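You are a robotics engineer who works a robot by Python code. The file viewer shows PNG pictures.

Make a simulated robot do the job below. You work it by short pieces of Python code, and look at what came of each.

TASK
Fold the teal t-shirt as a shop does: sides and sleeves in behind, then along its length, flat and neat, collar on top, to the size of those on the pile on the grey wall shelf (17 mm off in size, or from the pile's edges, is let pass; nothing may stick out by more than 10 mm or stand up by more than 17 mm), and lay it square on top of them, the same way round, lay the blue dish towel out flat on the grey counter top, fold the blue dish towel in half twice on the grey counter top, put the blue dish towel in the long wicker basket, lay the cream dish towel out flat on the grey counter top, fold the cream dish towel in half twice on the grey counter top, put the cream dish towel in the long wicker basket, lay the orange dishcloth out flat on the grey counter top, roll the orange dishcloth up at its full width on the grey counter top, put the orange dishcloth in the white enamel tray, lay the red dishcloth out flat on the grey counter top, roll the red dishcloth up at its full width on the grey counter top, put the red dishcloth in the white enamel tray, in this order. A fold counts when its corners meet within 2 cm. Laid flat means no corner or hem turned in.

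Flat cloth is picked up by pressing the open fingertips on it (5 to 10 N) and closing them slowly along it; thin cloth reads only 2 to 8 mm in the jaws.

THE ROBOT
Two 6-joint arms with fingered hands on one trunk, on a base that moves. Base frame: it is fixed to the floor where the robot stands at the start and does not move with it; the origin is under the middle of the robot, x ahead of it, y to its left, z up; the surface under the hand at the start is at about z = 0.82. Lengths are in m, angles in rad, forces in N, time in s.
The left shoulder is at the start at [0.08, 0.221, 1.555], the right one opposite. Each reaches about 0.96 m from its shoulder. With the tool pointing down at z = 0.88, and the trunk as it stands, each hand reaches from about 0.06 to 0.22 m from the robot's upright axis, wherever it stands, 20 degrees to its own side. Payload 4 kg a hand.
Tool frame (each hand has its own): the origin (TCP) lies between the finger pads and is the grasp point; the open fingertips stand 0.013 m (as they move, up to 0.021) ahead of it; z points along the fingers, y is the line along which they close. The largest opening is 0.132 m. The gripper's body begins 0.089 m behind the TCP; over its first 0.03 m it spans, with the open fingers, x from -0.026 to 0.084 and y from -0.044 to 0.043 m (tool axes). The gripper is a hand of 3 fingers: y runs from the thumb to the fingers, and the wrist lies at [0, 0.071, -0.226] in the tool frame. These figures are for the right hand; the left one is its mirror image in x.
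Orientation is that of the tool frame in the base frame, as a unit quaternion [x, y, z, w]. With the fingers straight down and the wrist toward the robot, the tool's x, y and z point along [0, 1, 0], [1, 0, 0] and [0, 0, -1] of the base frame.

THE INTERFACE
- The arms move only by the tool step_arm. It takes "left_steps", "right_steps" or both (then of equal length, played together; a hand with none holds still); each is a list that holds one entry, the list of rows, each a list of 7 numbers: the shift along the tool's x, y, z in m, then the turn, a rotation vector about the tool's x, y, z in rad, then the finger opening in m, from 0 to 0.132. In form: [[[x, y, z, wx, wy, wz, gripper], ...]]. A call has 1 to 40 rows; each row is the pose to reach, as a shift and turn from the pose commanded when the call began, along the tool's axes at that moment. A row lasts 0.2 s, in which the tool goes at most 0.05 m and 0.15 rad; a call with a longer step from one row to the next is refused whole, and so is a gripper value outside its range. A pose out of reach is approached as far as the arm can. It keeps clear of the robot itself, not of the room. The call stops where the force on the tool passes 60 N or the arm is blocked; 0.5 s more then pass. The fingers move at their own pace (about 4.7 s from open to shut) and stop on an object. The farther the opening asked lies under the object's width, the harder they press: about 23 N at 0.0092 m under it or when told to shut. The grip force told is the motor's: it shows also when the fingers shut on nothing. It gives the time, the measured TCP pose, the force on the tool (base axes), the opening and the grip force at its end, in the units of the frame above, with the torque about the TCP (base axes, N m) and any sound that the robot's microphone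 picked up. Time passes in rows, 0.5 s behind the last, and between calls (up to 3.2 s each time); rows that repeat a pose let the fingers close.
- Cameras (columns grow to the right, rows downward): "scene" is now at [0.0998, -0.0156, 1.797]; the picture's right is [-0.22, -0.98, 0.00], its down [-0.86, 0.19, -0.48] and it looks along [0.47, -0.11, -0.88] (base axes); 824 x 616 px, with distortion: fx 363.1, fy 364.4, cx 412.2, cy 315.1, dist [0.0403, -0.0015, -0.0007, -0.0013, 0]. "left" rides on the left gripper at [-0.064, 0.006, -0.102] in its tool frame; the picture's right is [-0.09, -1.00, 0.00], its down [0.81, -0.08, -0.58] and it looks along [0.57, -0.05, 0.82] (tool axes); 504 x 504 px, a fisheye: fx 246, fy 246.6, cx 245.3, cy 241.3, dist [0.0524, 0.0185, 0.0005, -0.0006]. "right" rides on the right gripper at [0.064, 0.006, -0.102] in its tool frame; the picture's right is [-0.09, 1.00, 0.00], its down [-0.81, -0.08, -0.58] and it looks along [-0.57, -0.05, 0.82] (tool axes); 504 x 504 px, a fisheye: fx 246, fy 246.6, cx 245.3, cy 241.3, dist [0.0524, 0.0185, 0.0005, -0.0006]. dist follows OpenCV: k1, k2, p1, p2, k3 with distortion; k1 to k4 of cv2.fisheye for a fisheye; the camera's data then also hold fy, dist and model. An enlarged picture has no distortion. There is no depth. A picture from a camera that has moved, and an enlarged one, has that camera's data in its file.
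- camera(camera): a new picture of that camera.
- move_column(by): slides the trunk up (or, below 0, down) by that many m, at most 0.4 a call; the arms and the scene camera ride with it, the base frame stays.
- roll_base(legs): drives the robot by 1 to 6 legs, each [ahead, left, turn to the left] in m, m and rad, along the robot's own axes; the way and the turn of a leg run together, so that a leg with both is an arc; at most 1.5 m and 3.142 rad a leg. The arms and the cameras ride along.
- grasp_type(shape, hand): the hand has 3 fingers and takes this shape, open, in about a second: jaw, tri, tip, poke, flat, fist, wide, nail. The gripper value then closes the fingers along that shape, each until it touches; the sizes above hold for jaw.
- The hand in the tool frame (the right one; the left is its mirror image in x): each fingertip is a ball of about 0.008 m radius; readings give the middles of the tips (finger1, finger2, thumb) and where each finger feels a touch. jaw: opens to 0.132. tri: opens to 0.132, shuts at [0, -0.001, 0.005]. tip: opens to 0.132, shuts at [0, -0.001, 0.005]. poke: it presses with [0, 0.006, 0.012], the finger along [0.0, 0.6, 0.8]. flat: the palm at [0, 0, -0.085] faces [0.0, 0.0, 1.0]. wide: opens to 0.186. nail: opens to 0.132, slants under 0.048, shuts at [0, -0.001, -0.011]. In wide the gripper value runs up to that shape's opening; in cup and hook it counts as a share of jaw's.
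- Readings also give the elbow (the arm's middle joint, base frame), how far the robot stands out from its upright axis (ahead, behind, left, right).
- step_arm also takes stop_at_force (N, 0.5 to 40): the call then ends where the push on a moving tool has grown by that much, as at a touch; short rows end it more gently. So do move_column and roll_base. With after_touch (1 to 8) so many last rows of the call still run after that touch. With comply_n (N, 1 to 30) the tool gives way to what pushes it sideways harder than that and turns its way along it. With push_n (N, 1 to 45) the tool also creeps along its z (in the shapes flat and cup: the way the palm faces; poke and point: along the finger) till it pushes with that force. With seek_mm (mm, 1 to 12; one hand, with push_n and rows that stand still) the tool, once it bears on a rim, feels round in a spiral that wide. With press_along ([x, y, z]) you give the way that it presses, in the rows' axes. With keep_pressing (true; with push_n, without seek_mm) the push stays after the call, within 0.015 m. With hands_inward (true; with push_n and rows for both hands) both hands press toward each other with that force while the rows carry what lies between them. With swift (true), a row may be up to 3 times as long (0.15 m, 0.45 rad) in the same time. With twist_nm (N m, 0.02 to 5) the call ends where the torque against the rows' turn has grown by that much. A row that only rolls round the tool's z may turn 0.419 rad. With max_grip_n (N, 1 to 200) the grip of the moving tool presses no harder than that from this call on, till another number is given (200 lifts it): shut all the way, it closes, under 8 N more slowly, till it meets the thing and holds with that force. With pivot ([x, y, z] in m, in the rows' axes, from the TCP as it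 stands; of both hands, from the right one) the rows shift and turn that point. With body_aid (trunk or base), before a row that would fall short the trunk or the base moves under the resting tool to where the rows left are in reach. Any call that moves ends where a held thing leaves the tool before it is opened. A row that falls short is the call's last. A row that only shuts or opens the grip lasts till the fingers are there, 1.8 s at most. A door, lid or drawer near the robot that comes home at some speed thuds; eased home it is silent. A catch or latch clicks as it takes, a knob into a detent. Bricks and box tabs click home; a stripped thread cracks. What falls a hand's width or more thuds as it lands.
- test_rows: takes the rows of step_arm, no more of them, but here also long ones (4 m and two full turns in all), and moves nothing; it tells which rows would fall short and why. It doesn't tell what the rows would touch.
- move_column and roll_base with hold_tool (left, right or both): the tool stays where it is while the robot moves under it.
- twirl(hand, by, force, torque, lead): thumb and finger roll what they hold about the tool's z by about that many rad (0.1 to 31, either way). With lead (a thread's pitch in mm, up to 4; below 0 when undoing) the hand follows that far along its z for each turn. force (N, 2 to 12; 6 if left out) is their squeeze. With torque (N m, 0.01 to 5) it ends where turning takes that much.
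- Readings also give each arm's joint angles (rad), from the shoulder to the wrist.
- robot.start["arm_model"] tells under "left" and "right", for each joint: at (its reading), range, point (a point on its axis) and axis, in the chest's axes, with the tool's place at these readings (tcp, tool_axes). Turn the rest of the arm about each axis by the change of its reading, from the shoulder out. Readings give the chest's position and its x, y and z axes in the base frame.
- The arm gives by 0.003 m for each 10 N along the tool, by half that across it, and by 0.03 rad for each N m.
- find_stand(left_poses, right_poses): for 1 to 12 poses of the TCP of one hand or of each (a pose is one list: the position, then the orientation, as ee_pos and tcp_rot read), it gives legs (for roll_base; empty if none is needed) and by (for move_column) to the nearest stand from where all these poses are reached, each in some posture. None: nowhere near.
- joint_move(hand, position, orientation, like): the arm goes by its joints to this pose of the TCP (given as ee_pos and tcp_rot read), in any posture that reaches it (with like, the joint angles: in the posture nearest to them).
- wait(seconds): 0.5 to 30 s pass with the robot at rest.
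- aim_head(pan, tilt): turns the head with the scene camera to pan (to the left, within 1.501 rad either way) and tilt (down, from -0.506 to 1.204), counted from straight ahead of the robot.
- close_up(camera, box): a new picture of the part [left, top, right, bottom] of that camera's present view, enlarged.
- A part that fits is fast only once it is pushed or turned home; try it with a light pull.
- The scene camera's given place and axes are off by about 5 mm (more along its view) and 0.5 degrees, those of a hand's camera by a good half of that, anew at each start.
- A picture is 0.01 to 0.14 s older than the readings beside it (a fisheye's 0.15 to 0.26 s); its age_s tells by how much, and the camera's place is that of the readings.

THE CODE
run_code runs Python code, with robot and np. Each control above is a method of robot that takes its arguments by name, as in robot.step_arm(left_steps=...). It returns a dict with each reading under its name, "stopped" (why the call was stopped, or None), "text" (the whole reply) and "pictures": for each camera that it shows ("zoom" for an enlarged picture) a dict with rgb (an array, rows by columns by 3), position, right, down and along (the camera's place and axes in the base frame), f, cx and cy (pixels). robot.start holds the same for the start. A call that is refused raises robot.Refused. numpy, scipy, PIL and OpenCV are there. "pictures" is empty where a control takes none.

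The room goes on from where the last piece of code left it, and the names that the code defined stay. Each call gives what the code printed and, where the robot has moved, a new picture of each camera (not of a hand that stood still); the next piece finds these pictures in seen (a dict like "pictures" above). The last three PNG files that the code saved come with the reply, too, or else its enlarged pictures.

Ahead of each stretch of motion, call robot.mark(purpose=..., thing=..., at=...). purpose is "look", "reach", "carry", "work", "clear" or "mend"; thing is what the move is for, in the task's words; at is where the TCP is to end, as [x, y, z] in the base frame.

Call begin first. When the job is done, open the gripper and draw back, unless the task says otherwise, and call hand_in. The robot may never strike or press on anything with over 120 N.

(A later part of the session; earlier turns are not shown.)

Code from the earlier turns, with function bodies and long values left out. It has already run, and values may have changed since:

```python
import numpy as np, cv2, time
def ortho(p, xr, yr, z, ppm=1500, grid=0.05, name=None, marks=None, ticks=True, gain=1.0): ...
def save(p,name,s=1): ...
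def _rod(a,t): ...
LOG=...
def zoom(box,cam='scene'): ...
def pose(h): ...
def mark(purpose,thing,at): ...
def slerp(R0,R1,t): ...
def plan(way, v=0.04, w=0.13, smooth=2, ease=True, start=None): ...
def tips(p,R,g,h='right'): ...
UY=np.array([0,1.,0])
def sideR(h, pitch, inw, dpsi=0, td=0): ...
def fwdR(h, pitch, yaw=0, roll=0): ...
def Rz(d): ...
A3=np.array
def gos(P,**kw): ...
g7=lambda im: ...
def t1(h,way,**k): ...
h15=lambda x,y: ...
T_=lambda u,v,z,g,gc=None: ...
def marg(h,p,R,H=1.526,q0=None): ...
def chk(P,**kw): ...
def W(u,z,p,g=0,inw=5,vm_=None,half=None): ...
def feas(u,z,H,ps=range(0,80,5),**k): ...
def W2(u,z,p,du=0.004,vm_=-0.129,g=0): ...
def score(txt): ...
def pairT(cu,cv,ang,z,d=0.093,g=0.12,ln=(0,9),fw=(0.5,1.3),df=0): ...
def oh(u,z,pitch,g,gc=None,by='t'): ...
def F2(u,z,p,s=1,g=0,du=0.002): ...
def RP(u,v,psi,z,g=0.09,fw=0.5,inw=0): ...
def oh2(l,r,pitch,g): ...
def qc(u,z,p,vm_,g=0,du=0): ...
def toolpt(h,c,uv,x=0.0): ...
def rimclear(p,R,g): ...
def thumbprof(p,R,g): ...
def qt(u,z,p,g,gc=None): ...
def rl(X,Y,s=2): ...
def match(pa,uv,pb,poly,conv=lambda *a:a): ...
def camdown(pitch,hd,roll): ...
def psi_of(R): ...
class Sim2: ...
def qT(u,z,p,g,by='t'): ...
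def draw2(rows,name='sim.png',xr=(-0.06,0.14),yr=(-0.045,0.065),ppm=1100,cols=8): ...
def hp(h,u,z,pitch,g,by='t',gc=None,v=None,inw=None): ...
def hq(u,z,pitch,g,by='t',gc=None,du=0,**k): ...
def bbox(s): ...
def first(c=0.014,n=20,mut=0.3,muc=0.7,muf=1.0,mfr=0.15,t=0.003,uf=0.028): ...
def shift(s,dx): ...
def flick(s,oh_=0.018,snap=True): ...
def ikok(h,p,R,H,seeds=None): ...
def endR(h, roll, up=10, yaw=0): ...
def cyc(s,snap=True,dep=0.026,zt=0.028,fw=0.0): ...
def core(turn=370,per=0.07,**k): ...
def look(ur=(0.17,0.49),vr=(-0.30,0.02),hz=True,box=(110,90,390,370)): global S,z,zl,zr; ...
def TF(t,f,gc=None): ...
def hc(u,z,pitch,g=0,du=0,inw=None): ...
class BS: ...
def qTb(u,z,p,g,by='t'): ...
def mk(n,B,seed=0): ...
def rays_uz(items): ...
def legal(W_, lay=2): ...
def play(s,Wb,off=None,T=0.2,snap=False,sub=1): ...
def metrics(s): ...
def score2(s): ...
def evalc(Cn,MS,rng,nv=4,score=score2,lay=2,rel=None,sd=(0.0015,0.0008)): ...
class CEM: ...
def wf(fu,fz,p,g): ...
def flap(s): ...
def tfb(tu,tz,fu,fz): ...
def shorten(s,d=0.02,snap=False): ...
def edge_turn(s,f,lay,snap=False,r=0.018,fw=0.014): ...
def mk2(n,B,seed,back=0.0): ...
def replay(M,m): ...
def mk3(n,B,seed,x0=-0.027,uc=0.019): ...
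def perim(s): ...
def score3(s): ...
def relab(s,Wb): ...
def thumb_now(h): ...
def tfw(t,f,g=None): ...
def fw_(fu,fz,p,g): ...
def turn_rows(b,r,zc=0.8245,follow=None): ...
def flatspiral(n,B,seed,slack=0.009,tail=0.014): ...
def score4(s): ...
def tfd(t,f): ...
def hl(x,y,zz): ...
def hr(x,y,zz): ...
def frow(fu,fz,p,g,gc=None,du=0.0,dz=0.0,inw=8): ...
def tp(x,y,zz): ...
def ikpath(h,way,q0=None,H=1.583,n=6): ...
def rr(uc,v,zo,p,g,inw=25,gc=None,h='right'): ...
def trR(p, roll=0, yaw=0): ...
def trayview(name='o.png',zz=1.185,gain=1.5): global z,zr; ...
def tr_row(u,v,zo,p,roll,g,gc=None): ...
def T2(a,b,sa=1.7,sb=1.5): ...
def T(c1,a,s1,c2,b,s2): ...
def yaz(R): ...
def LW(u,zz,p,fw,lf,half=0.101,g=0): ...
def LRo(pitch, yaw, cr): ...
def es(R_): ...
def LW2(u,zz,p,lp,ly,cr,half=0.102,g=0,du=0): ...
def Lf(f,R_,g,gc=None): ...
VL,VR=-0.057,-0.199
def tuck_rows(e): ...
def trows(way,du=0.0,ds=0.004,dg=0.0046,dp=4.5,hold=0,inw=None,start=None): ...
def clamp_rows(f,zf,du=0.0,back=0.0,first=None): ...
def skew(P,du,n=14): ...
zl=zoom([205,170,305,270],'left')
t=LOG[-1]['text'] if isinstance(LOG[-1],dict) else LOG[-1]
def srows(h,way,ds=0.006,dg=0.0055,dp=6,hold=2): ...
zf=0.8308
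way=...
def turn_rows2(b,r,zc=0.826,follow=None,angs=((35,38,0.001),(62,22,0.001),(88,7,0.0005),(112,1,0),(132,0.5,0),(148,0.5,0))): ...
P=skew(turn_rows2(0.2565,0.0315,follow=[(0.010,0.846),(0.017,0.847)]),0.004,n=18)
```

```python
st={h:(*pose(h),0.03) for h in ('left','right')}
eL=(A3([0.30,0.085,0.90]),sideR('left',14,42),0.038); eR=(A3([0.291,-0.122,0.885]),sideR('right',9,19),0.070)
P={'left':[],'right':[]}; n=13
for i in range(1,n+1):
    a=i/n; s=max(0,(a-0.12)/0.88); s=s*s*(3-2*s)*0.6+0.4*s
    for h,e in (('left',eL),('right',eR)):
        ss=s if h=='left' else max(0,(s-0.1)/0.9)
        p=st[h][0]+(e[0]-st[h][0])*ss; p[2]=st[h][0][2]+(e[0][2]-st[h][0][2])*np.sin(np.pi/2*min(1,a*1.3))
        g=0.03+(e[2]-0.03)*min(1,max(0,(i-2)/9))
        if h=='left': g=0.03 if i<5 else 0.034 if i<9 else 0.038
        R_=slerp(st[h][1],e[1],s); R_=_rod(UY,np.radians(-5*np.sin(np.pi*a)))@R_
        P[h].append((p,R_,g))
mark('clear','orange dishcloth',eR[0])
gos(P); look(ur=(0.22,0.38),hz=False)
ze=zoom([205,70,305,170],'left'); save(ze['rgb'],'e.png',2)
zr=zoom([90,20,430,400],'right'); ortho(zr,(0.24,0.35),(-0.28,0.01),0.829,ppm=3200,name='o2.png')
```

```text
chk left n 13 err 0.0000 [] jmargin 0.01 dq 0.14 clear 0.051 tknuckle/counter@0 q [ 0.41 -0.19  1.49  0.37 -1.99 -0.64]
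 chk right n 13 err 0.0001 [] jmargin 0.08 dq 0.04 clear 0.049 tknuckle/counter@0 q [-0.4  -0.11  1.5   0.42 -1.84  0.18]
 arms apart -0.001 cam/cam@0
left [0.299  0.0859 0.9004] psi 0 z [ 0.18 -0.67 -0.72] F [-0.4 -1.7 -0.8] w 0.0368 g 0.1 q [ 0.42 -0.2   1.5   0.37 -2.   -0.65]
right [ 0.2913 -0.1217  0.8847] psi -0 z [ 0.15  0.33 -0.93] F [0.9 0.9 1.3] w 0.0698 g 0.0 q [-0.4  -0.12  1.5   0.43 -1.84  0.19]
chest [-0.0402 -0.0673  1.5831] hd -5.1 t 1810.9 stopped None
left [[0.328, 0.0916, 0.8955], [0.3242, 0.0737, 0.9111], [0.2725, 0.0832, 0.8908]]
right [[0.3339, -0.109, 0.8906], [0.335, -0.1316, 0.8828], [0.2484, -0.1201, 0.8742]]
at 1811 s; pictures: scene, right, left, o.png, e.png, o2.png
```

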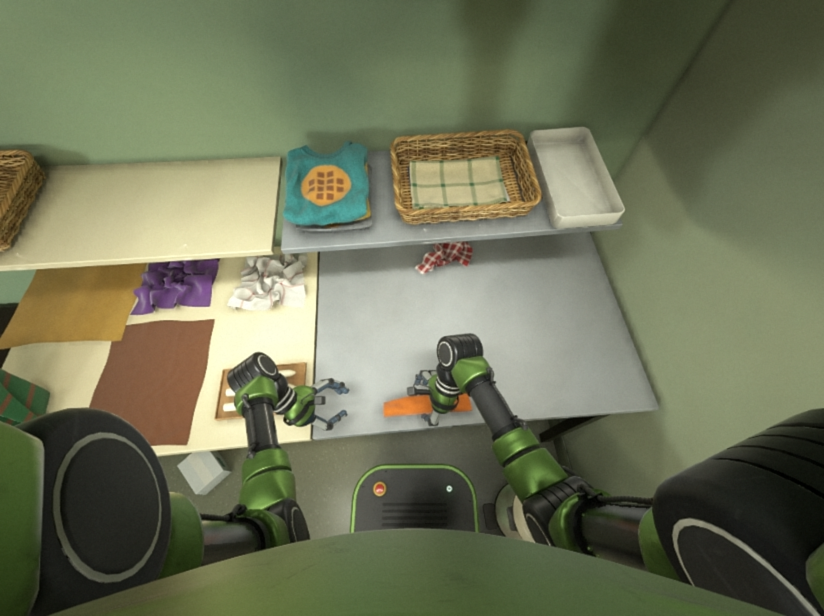

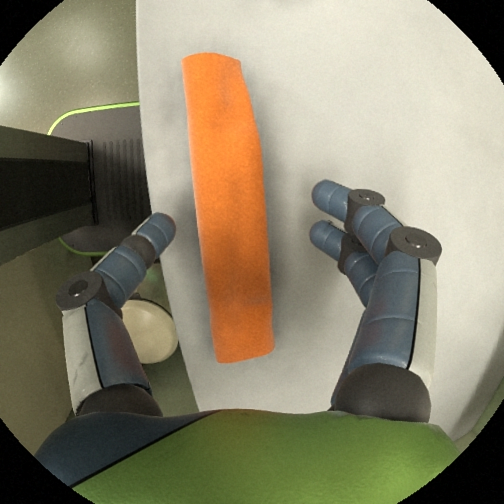

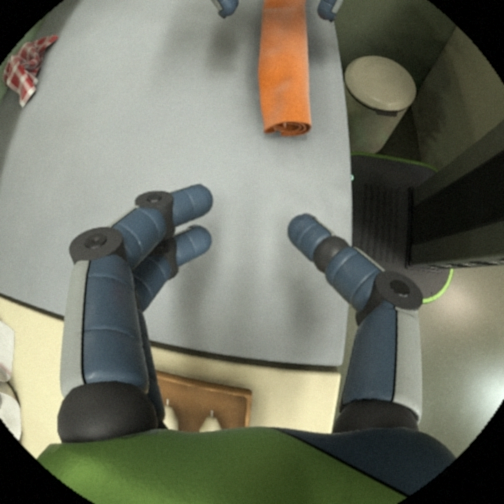

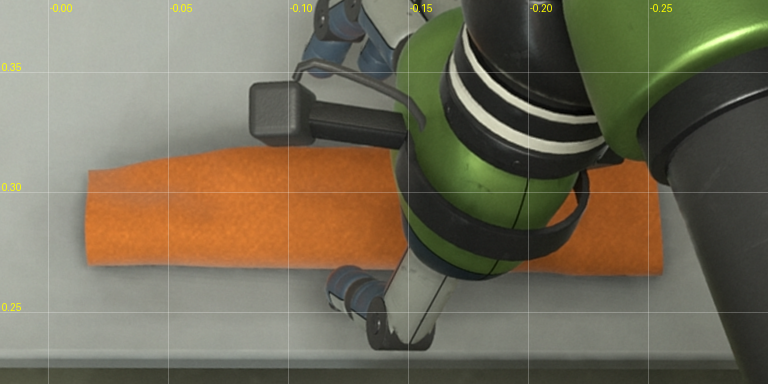

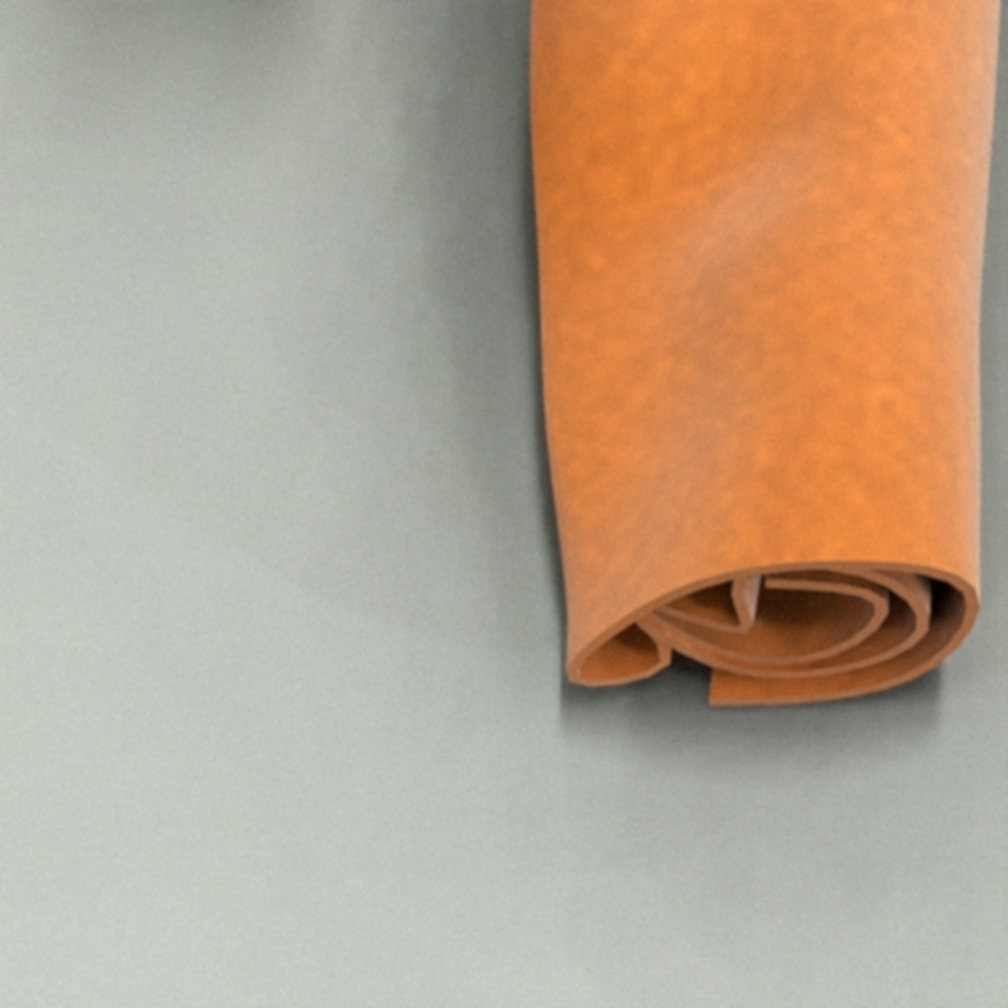

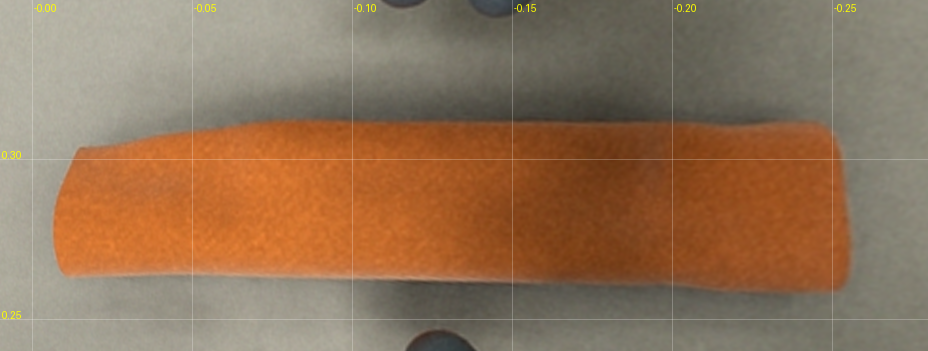

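```python
iw=18
P={'right':[rr(0.290,-0.116,0.868,7.5,0.068,iw),rr(0.289,-0.111,0.855,6,0.063,iw),rr(0.288,-0.108,0.844,4.5,0.059,iw),rr(0.2875,-0.1065,0.836,3.5,0.059,iw),rr(0.287,-0.106,0.8305,3,0.059,iw),rr(0.287,-0.106,0.8288,3,0.059,iw)]}
for g in np.linspace(0.054,0.012,10):
    P['right'].append(rr(0.287,-0.106,0.8288,3+4.5*(0.059-g)/0.047,g,iw))
P['right']+=[P['right'][-1]]
print(np.round(tips(*P['right'][5]),4),np.round(tips(*P['right'][-1]),4))
mark('reach','orange dishcloth',P['right'][-1][0])
gos(P,max_grip_n=6); look(ur=(0.22,0.38))
```

```text
[[ 0.3245 -0.093   0.8362]
 [ 0.3249 -0.1159  0.8288]
 [ 0.2488 -0.1048  0.8295]] [[ 0.301  -0.093   0.8362]
 [ 0.302  -0.1159  0.8288]
 [ 0.2726 -0.1048  0.8296]]
 chk right n 17 err 0.0000 [] jmargin 0.19 dq 0.08 clear 0.023 tknuckle/counter@15 q [-0.45 -0.04  1.27  0.43 -1.7   0.18]
 arms apart 0.150 cam/cam@2
left [0.299  0.0859 0.9004] psi 0 z [ 0.18 -0.67 -0.72] F [-0.3 -1.7 -0.8] w 0.0368 g 0.1 q [ 0.42 -0.2   1.5   0.37 -2.   -0.65]
right [ 0.2874 -0.1055  0.8359] psi 0 z [ 0.12  0.31 -0.94] F [1.2 1.3 2.2] w 0.0187 g 3.1 q [-0.46 -0.04  1.27  0.43 -1.7   0.18]
chest [-0.0403 -0.0672  1.5831] hd -5.1 t 1815.0 stopped None
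left [[0.328, 0.0916, 0.8955], [0.3242, 0.0737, 0.911], [0.2725, 0.0833, 0.8908]]
right [[0.3013, -0.0925, 0.8366], [0.3024, -0.1153, 0.8293], [0.273, -0.1044, 0.8302]]
at 1815 s; pictures: scene, right, o.png, h.png
```

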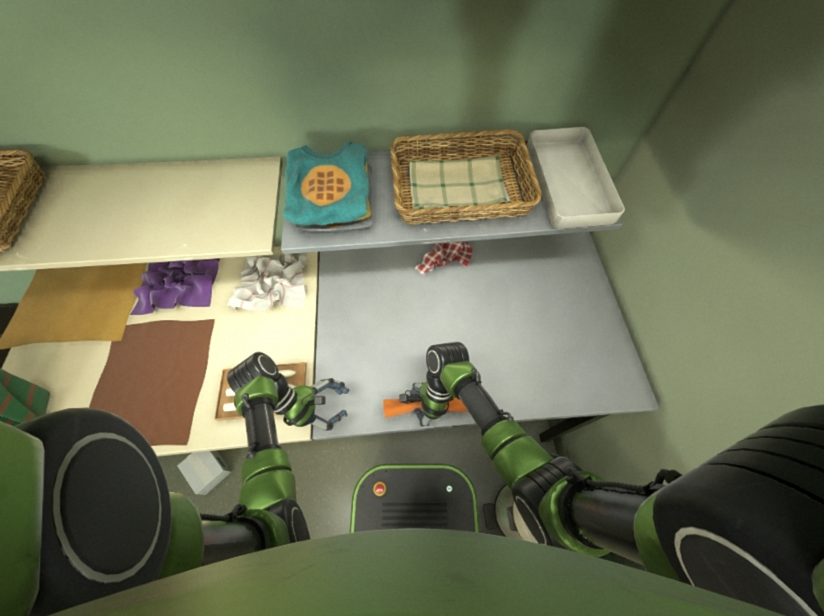

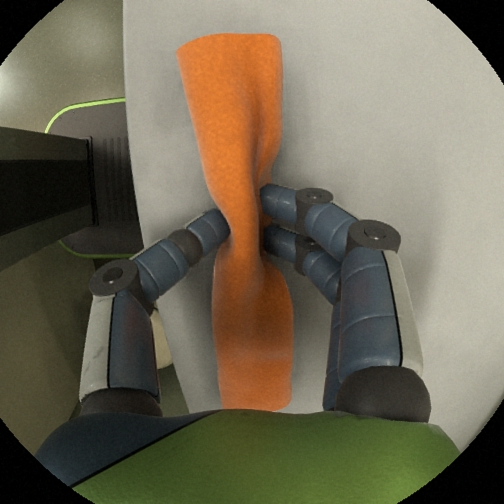

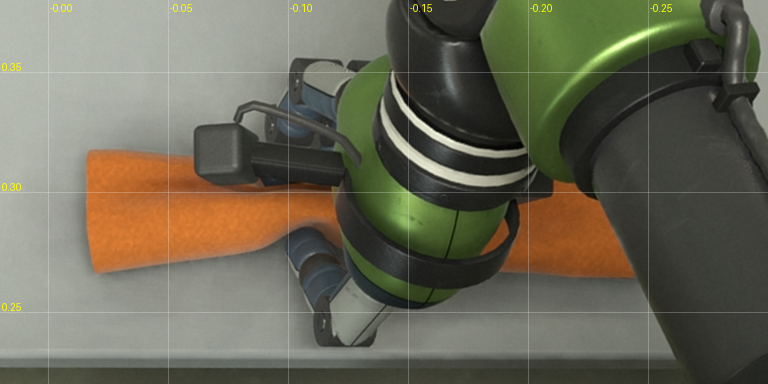

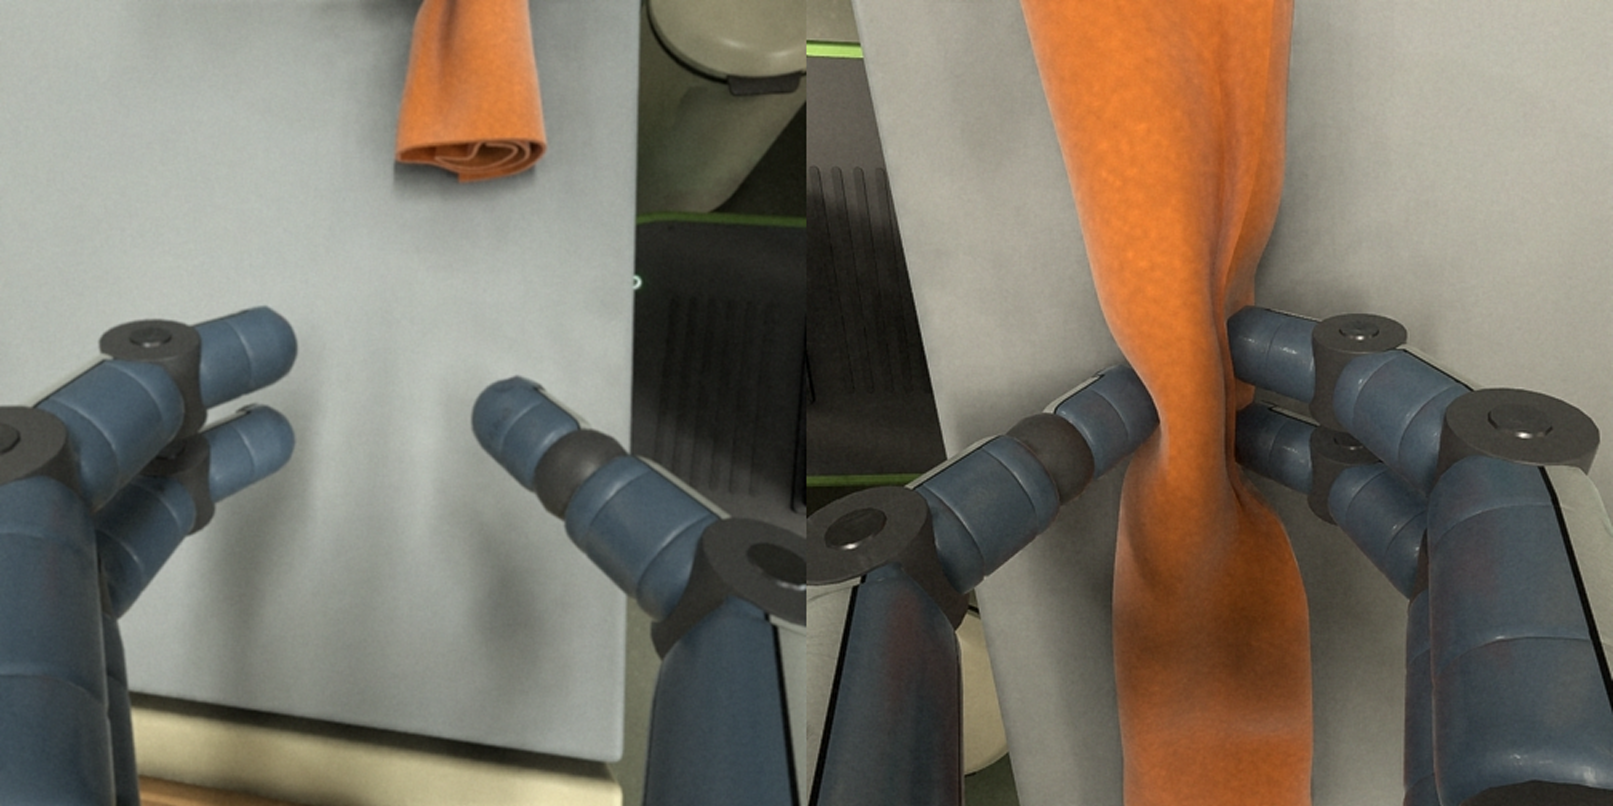

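```python
g=0.012
wayA=[((0.289,-0.108,0.86),sideR('right',8.5,18),g),((0.315,-0.15,0.93),Rz(-10)@sideR('right',14,23),g),((0.385,-0.26,1.035),Rz(-45)@sideR('right',14,39),g)]
P=plan({'right':wayA},v=0.022,w=0.09)
mark('carry','orange dishcloth',(0.74,-0.55,1.19))
gos(P,max_grip_n=6)
z=zoom([420,300,530,400],'scene'); save(z['rgb'],'s.png',1.2)
zr=zoom([120,100,380,380],'right'); save(zr['rgb'],'r.png',1.6)
```

```text
chk right n 15 err 0.0001 [] jmargin 0.13 dq 0.09 clear 0.029 tknuckle/counter@0 q [ 0.2  -0.22  1.94  0.75 -1.87  0.35]
 arms apart 0.149 cam/cam@1
left [0.2988 0.0857 0.9005] psi 0 z [ 0.18 -0.66 -0.73] F [-0.4 -1.6 -0.6] w 0.0368 g 0.0 q [ 0.42 -0.2   1.5   0.37 -2.   -0.65]
right [ 0.384  -0.2616  1.0346] psi -45 z [ 0.58  0.31 -0.75] F [0.6 1.4 0. ] w 0.0098 g 0.6 q [ 0.2  -0.23  1.95  0.75 -1.87  0.34]
chest [-0.0406 -0.0677  1.5831] hd -5.1 t 1818.7 stopped None
at 1819 s; pictures: scene, right, s.png, r.png
```

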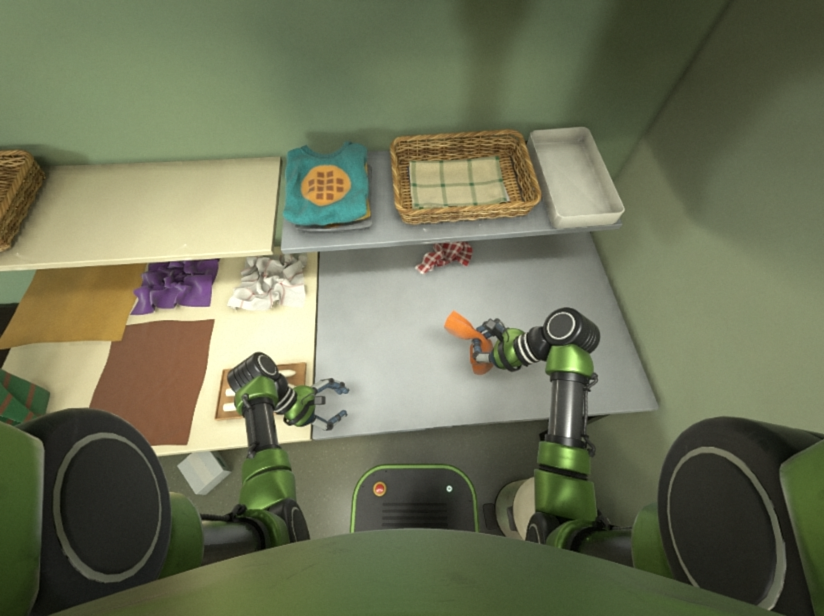

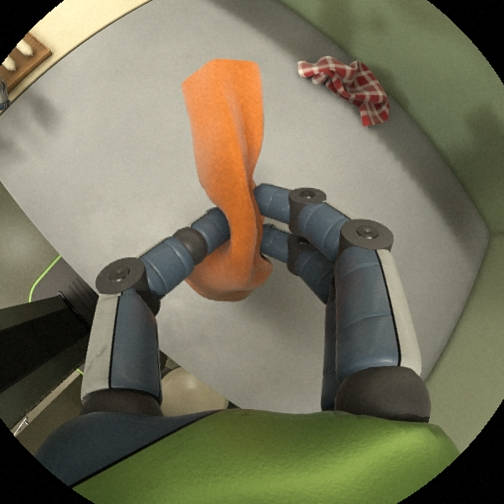

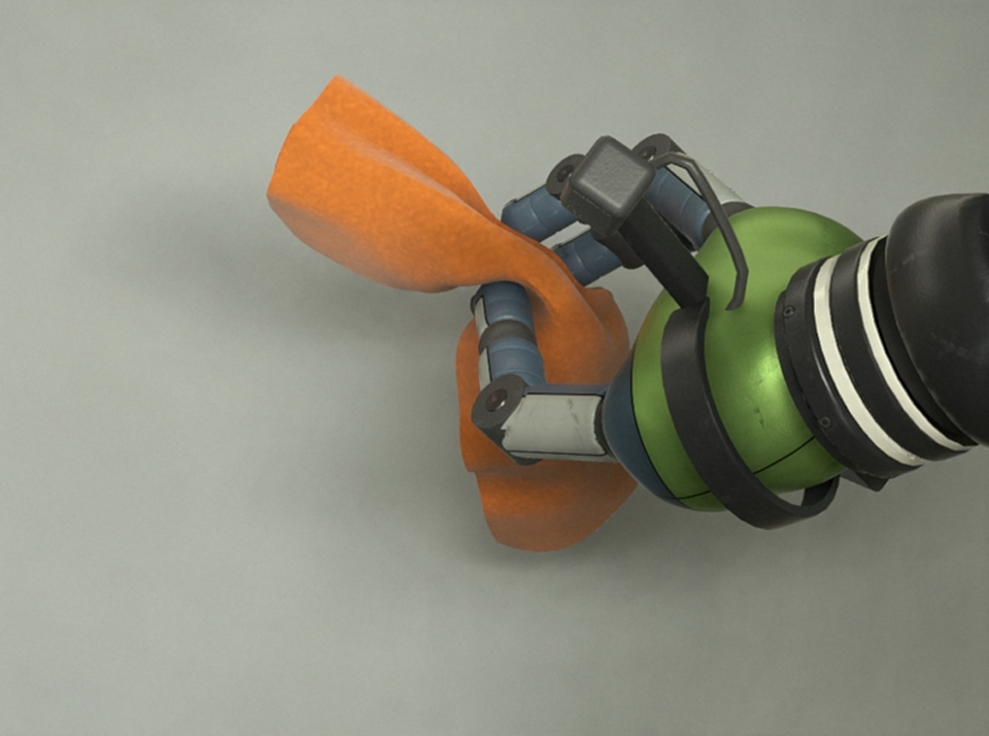

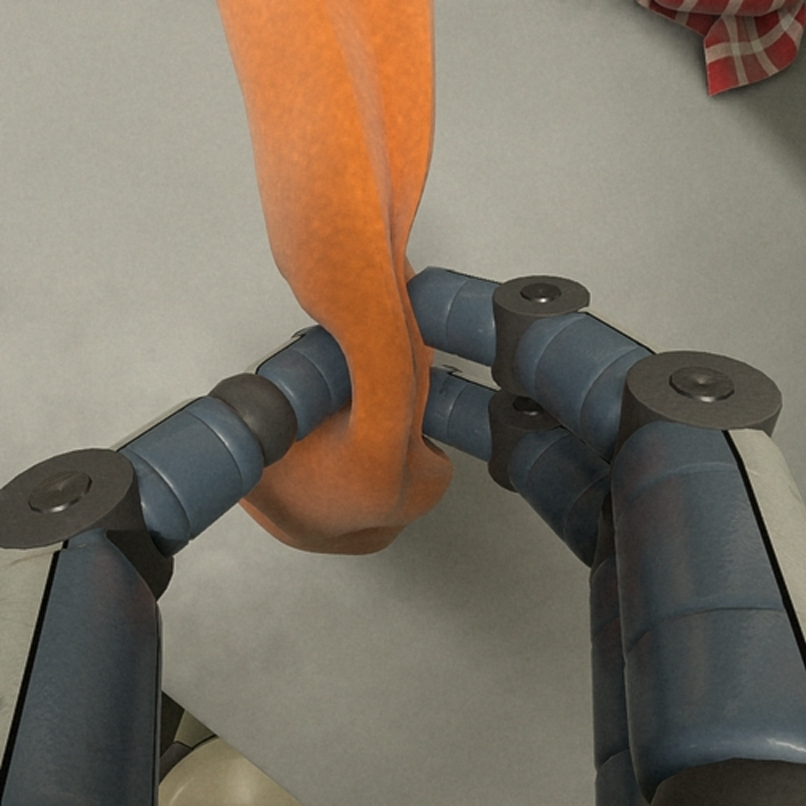

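```python
wayB=[((0.42,-0.385,1.19),fwdR('right',57,20),g),((0.465,-0.47,1.35),trR(62,4,6),g),((0.565,-0.53,1.39),trR(55,7),g),((0.628,-0.548,1.37),trR(49,8),g),((0.635,-0.548,1.335),trR(45,8),g)]
P=plan({'right':wayB},v=0.025,w=0.09); print(chk(P))
if '[]' in chk(P):
    gos(P,max_grip_n=6)
    z=zoom([540,90,680,240],'scene'); save(np.clip(z['rgb'].astype(float)*1.3,0,255).astype(np.uint8),'s.png',1.4)
    zr=zoom([110,30,390,400],'right'); save(np.clip(zr['rgb'].astype(float)*1.4,0,255).astype(np.uint8),'r.png',1.7)
```

```text
chk right n 27 err 0.0001 [] jmargin 0.01 dq 0.10 clear 0.113 wrist/rwall@24 q [ 0.49  0.67  1.59  0.93 -1.86  1.12]
 arms apart 0.284 upper/upper@3

 chk right n 27 err 0.0001 [] jmargin 0.01 dq 0.10 clear 0.113 wrist/rwall@24 q [ 0.49  0.67  1.59  0.93 -1.86  1.12]
 arms apart 0.284 upper/upper@3
left [0.2988 0.085  0.9005] psi 0 z [ 0.18 -0.66 -0.73] F [-0.3 -1.7 -0.8] w 0.0368 g 0.1 q [ 0.42 -0.2   1.51  0.37 -2.   -0.65]
right [ 0.6349 -0.548   1.3354] psi -90 z [ 0.71 -0.1  -0.7 ] F [-1.5  1.9 -1.4] w 0.0098 g 0.3 q [ 0.5   0.66  1.62  0.94 -1.87  1.13]
chest [-0.0389 -0.069   1.5831] hd -5.1 t 1825.6 stopped None
at 1826 s; pictures: scene, right, s.png, r.png
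```

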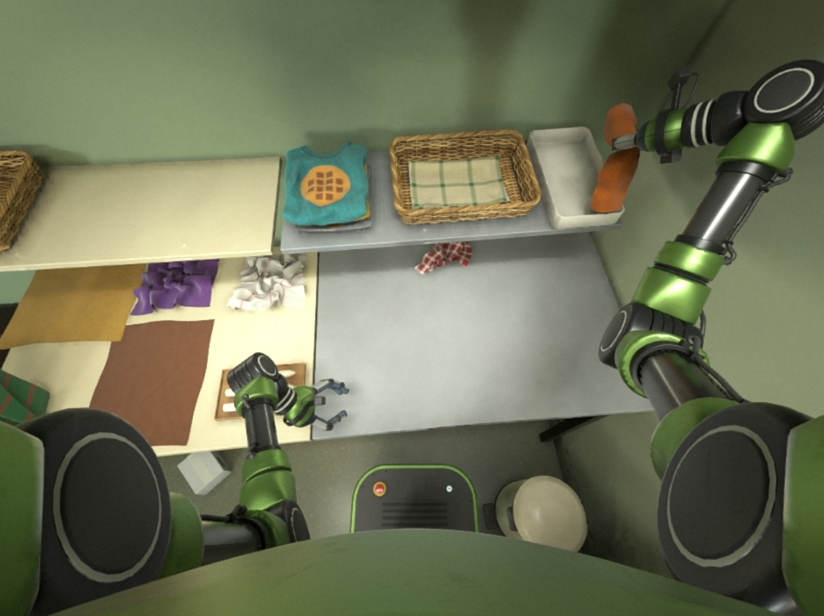

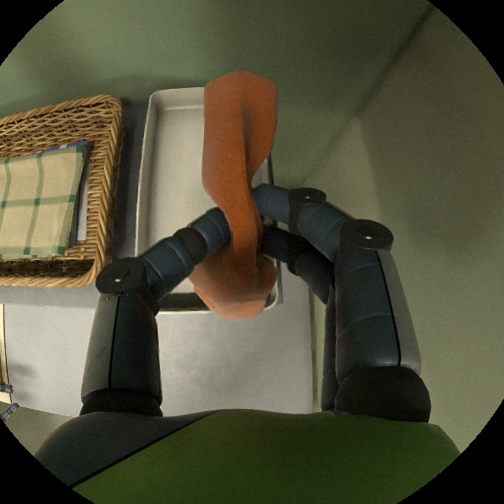

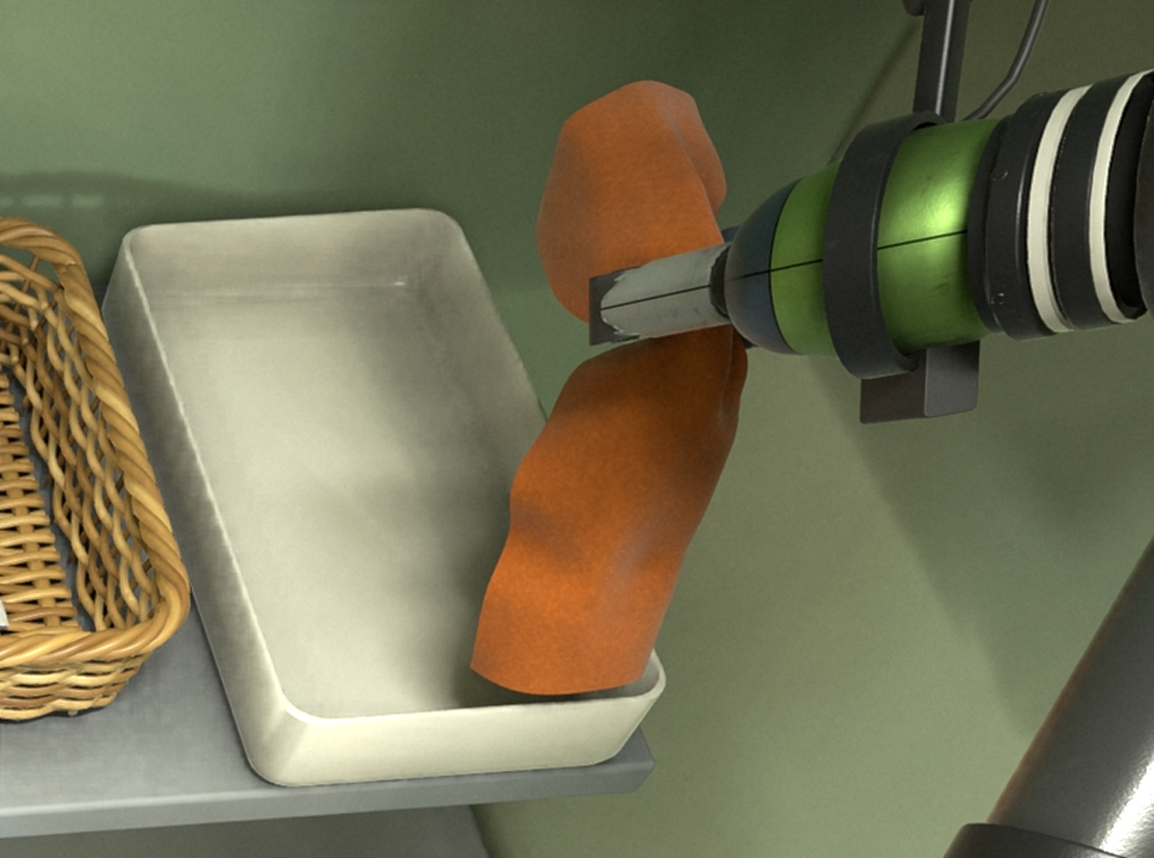

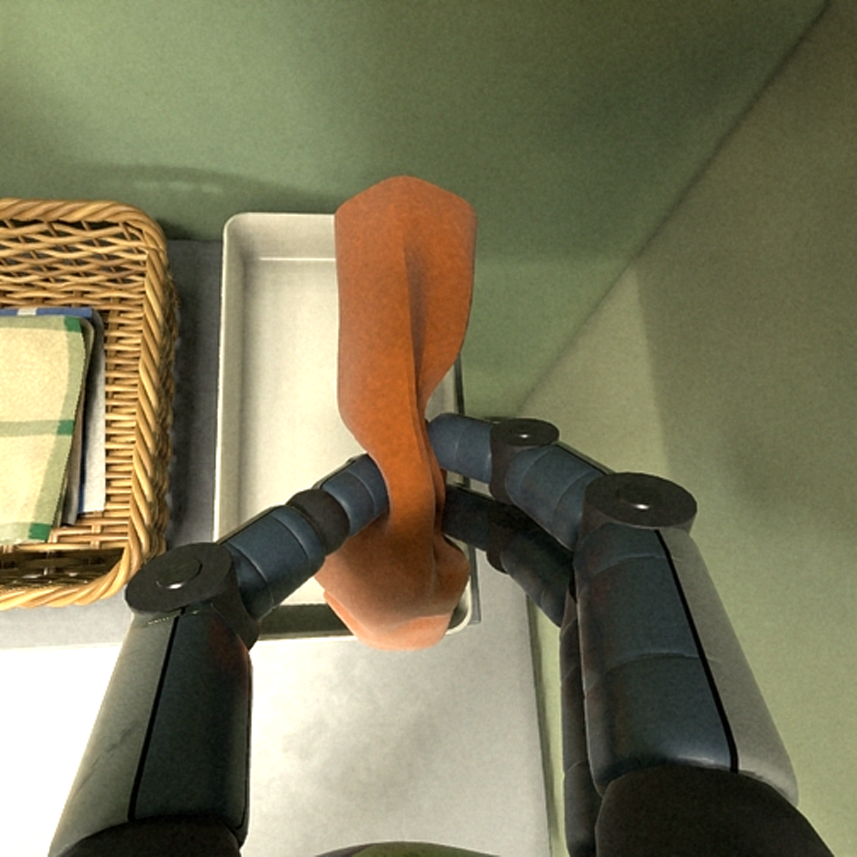

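```python
n1=T(zr,(400,648),1.7,z,(570,695),1.4); n2=T(zr,(326,598),1.7,z,(472,667),1.4); n3=T(zr,(447,625),1.7,z,(640,678),1.4)
f1=T(zr,(402,177),1.7,z,(648,81),1.4); f2=T(zr,(336,212),1.7,z,(562,125),1.4); f3=T(zr,(474,210),1.7,z,(695,100),1.4)
```

```text
[ 0.5762 -0.5456  1.2187] 0.0011
[ 0.6021 -0.5099  1.2156] 0.0112
[ 0.5852 -0.5731  1.2167] 0.0036
[ 0.7098 -0.5477  1.3643] 0.0072
[ 0.718  -0.5296  1.3454] 0.0056
[ 0.7055 -0.5664  1.3593] 0.0076
at 1826 s; pictures: none, as the robot has not moved
```

```python
def tray_clear(p,R,g):
    pts=[]
    for x in (0.012,-0.012):
        a=A3([x,g/2+0.008,0.005]); b=A3([x,0.045+0.21*g,-0.038-0.08*g])
        pts+=[(a+(b-a)*s,0.0085+0.002*s) for s in np.linspace(0,1,9)]+[(b+A3([dx,0,0]),0.0125) for dx in (-0.004,0.004)]
    a=A3([0,-g/2-0.009,0.004]); b=A3([0,-0.043-0.21*g,-0.037-0.08*g])
    pts+=[(a+(b-a)*s,0.0085+0.003*s) for s in np.linspace(0,1,9)]+[(b+A3([dx,0,0]),0.0135) for dx in (-0.006,0.006)]
    m=1
    for q,r in pts:
        w=A3(p)+R@q
        for vw in (-0.5885,-0.4495):
            m=min(m,np.hypot(abs(w[1]-vw)-0.0015,max(w[2]-1.2095,0))-r)
    return m
print(tray_clear((0.6485,-0.5192,1.1824),trR(26,2.5),0.054))
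for v in (-0.542,-0.546,-0.55):
  for ro in (8,15,22):
    print(v,ro,[round(tray_clear((0.74,v,zz),trR(28,ro),gg),4) for zz,gg in ((1.188,0.012),(1.188,0.026),(1.196,0.012),(1.196,0.026),(1.204,0.026))])
```

```text
-0.00012204839654213033
-0.542 8 [np.float64(-0.0007), np.float64(-0.0035), np.float64(0.0038), np.float64(0.0007), np.float64(0.0049)]
-0.542 15 [np.float64(0.004), np.float64(0.0014), np.float64(0.0078), np.float64(0.0046), np.float64(0.0078)]
-0.542 22 [np.float64(0.0088), np.float64(0.0059), np.float64(0.0116), np.float64(0.0081), np.float64(0.0103)]
-0.546 8 [np.float64(-0.0043), np.float64(-0.0058), np.float64(0.0002), np.float64(-0.0024), np.float64(0.0014)]
-0.546 15 [np.float64(0.0008), np.float64(-0.0023), np.float64(0.0046), np.float64(0.001), np.float64(0.0043)]
-0.546 22 [np.float64(0.005), np.float64(0.0021), np.float64(0.0078), np.float64(0.0042), np.float64(0.0065)]
-0.55 8 [np.float64(-0.007), np.float64(-0.0097), np.float64(-0.0028), np.float64(-0.0063), np.float64(-0.0022)]
-0.55 15 [np.float64(-0.0027), np.float64(-0.0057), np.float64(0.0008), np.float64(-0.0022), np.float64(0.0007)]
-0.55 22 [np.float64(0.0013), np.float64(-0.0019), np.float64(0.0042), np.float64(0.0004), np.float64(0.0028)]
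at 1826 s; pictures: none, as the robot has not moved
```

```python
way=[((0.656,-0.548,1.333),trR(45,8),g),((0.659,-0.549,1.305),trR(44,8),g),((0.684,-0.549,1.281),trR(42,10),g),((0.716,-0.548,1.25),trR(38,12),g),((0.734,-0.547,1.221),trR(33,14),g),((0.740,-0.546,1.202),trR(29,16),g)]
P=plan({'right':way},v=0.010,w=0.05); print(chk(P))
gos(P,max_grip_n=6); trayview(zz=1.18)
```

```text
chk right n 21 err 0.0001 [] jmargin 0.15 dq 0.06 clear -0.012 tknuckle/tray@19 q [ 0.32  0.94  0.8   0.58 -1.54  0.96]
 arms apart 0.312 upper/upper@20

 chk right n 21 err 0.0001 [] jmargin 0.15 dq 0.06 clear -0.012 tknuckle/tray@19 q [ 0.32  0.94  0.8   0.58 -1.54  0.96]
 arms apart 0.312 upper/upper@20
left [0.2988 0.085  0.9005] psi 0 z [ 0.18 -0.66 -0.73] F [-0.4 -1.8 -0.9] w 0.0368 g 0.0 q [ 0.42 -0.2   1.51  0.37 -2.   -0.65]
right [ 0.7399 -0.5462  1.2017] psi -90 z [ 0.49 -0.24 -0.84] F [-1.5  1.3 -1.9] w 0.0098 g 0.1 q [ 0.32  0.92  0.85  0.58 -1.56  0.97]
chest [-0.0382 -0.0688  1.5831] hd -5.1 t 1830.6 stopped None
at 1831 s; pictures: scene, right, s.png, o.png
```

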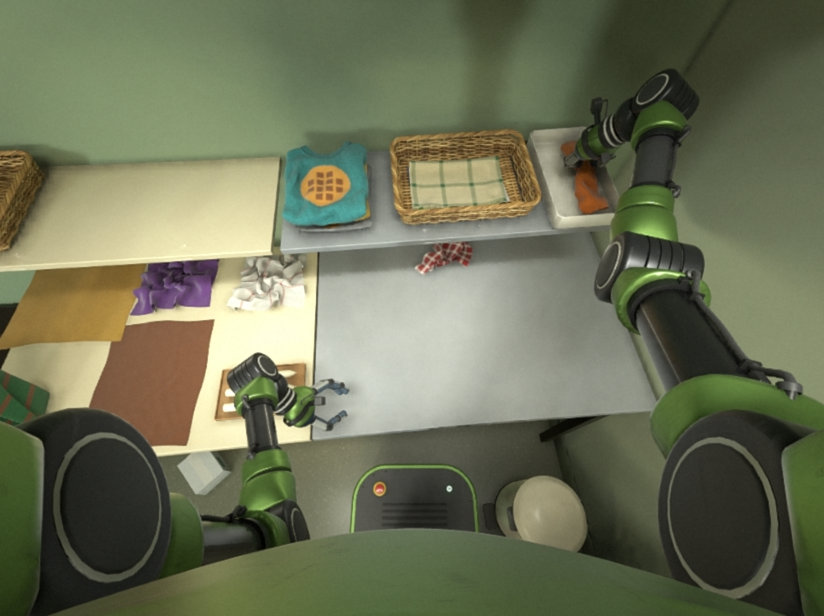

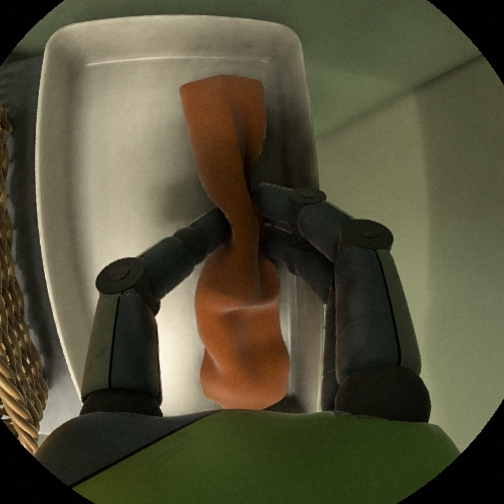

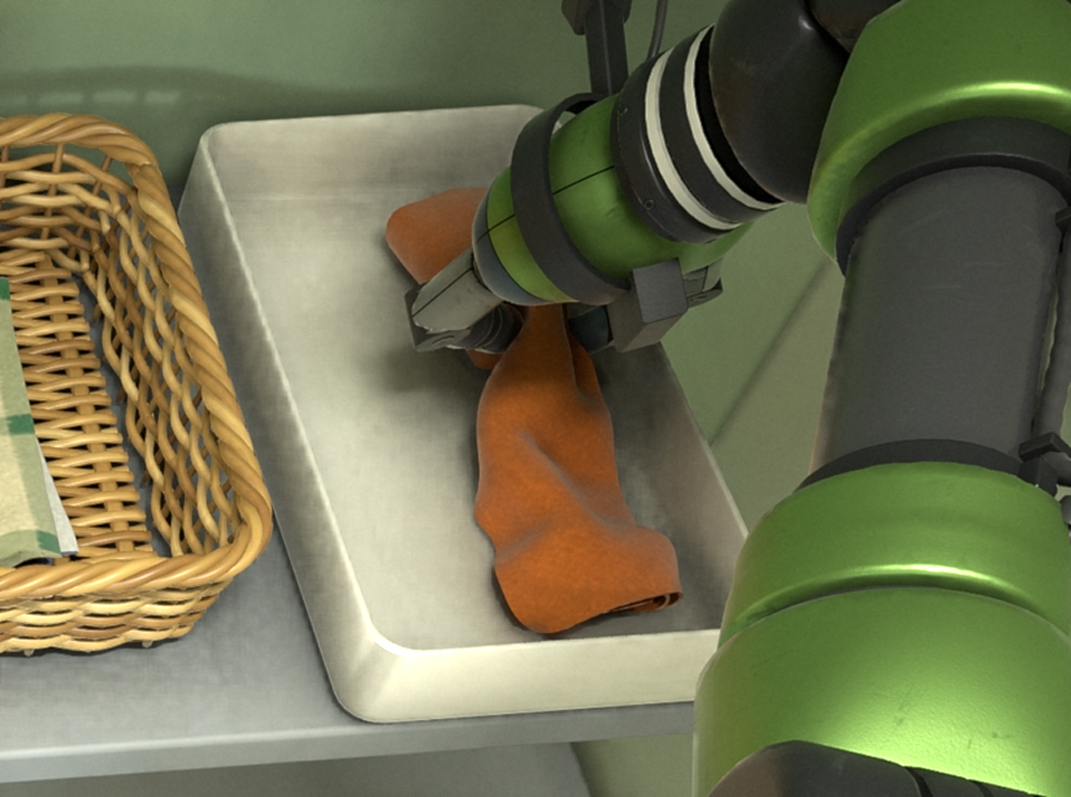

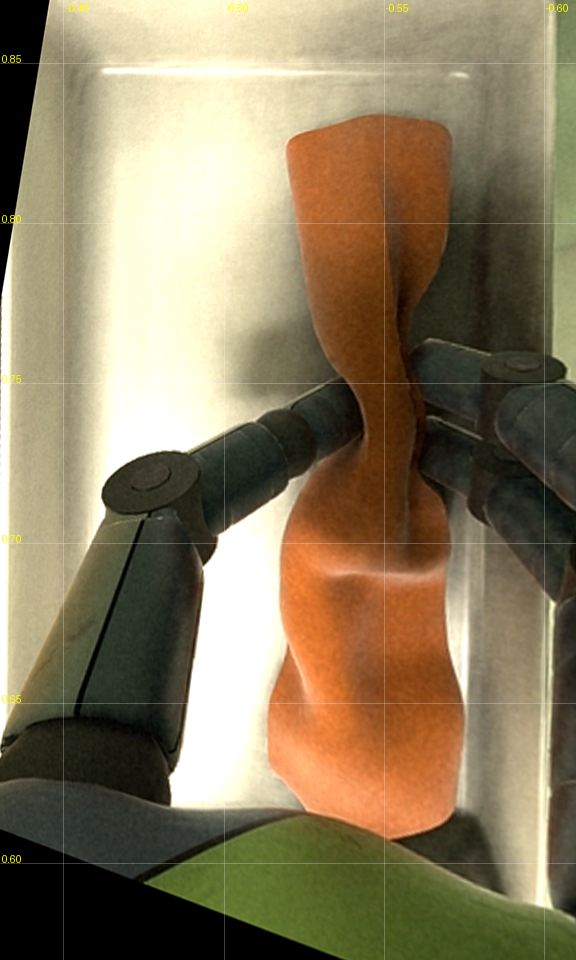

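```python
R1=trR(28,16)
rows=[(A3([0.744,-0.546,1.199]),trR(28.5,16),g),(A3([0.747,-0.546,1.195]),R1,g),(A3([0.747,-0.546,1.191]),R1,g)]
T_=tips(*rows[-1]); f0=0.5*(T_[0]+T_[1])
for gg,d in ((0.018,(0,-0.001,0)),(0.024,(0,-0.002,0.001)),(0.030,(0,-0.003,0.003)),(0.035,(0,-0.005,0.008)),(0.040,(-0.002,-0.008,0.017)),(0.040,(-0.006,-0.009,0.03)),(0.040,(-0.014,-0.008,0.047)),(0.040,(-0.026,-0.005,0.064)),(0.040,(-0.04,0,0.075))):
    rows.append(Lf(f0+A3(d),trR(28+100*d[2],16-120*d[2]),gg))
print([round(tray_clear(*r),4) for r in rows])
mark('clear','orange dishcloth',rows[-1][0])
gos({'right':rows},max_grip_n=6); trayview(zz=1.18)
```

```text
[np.float64(0.006), np.float64(0.0046), np.float64(0.0025), np.float64(0.0026), np.float64(0.0031), np.float64(0.004), np.float64(0.0042), np.float64(0.0046), np.float64(0.0083), np.float64(0.0192), np.float64(0.035), np.float64(0.0469)]
 chk right n 12 err 0.0001 [] jmargin 0.28 dq 0.12 clear -0.012 tknuckle/tray@0 q [ 0.38  0.81  1.18  0.79 -1.73  1.07]
 arms apart 0.312 upper/upper@5
left [0.2985 0.085  0.9006] psi -0 z [ 0.18 -0.67 -0.72] F [-0.3 -1.8 -0.8] w 0.0368 g 0.1 q [ 0.42 -0.2   1.51  0.37 -2.   -0.65]
right [ 0.7062 -0.5319  1.2665] psi -90 z [ 0.58 -0.1  -0.81] F [-0.5  1.3 -1.4] w 0.041 g 0.0 q [ 0.38  0.81  1.19  0.79 -1.74  1.08]
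chest [-0.0391 -0.0689  1.5831] hd -5.1 t 1833.8 stopped None
at 1834 s; pictures: scene, right, s.png, o.png
```

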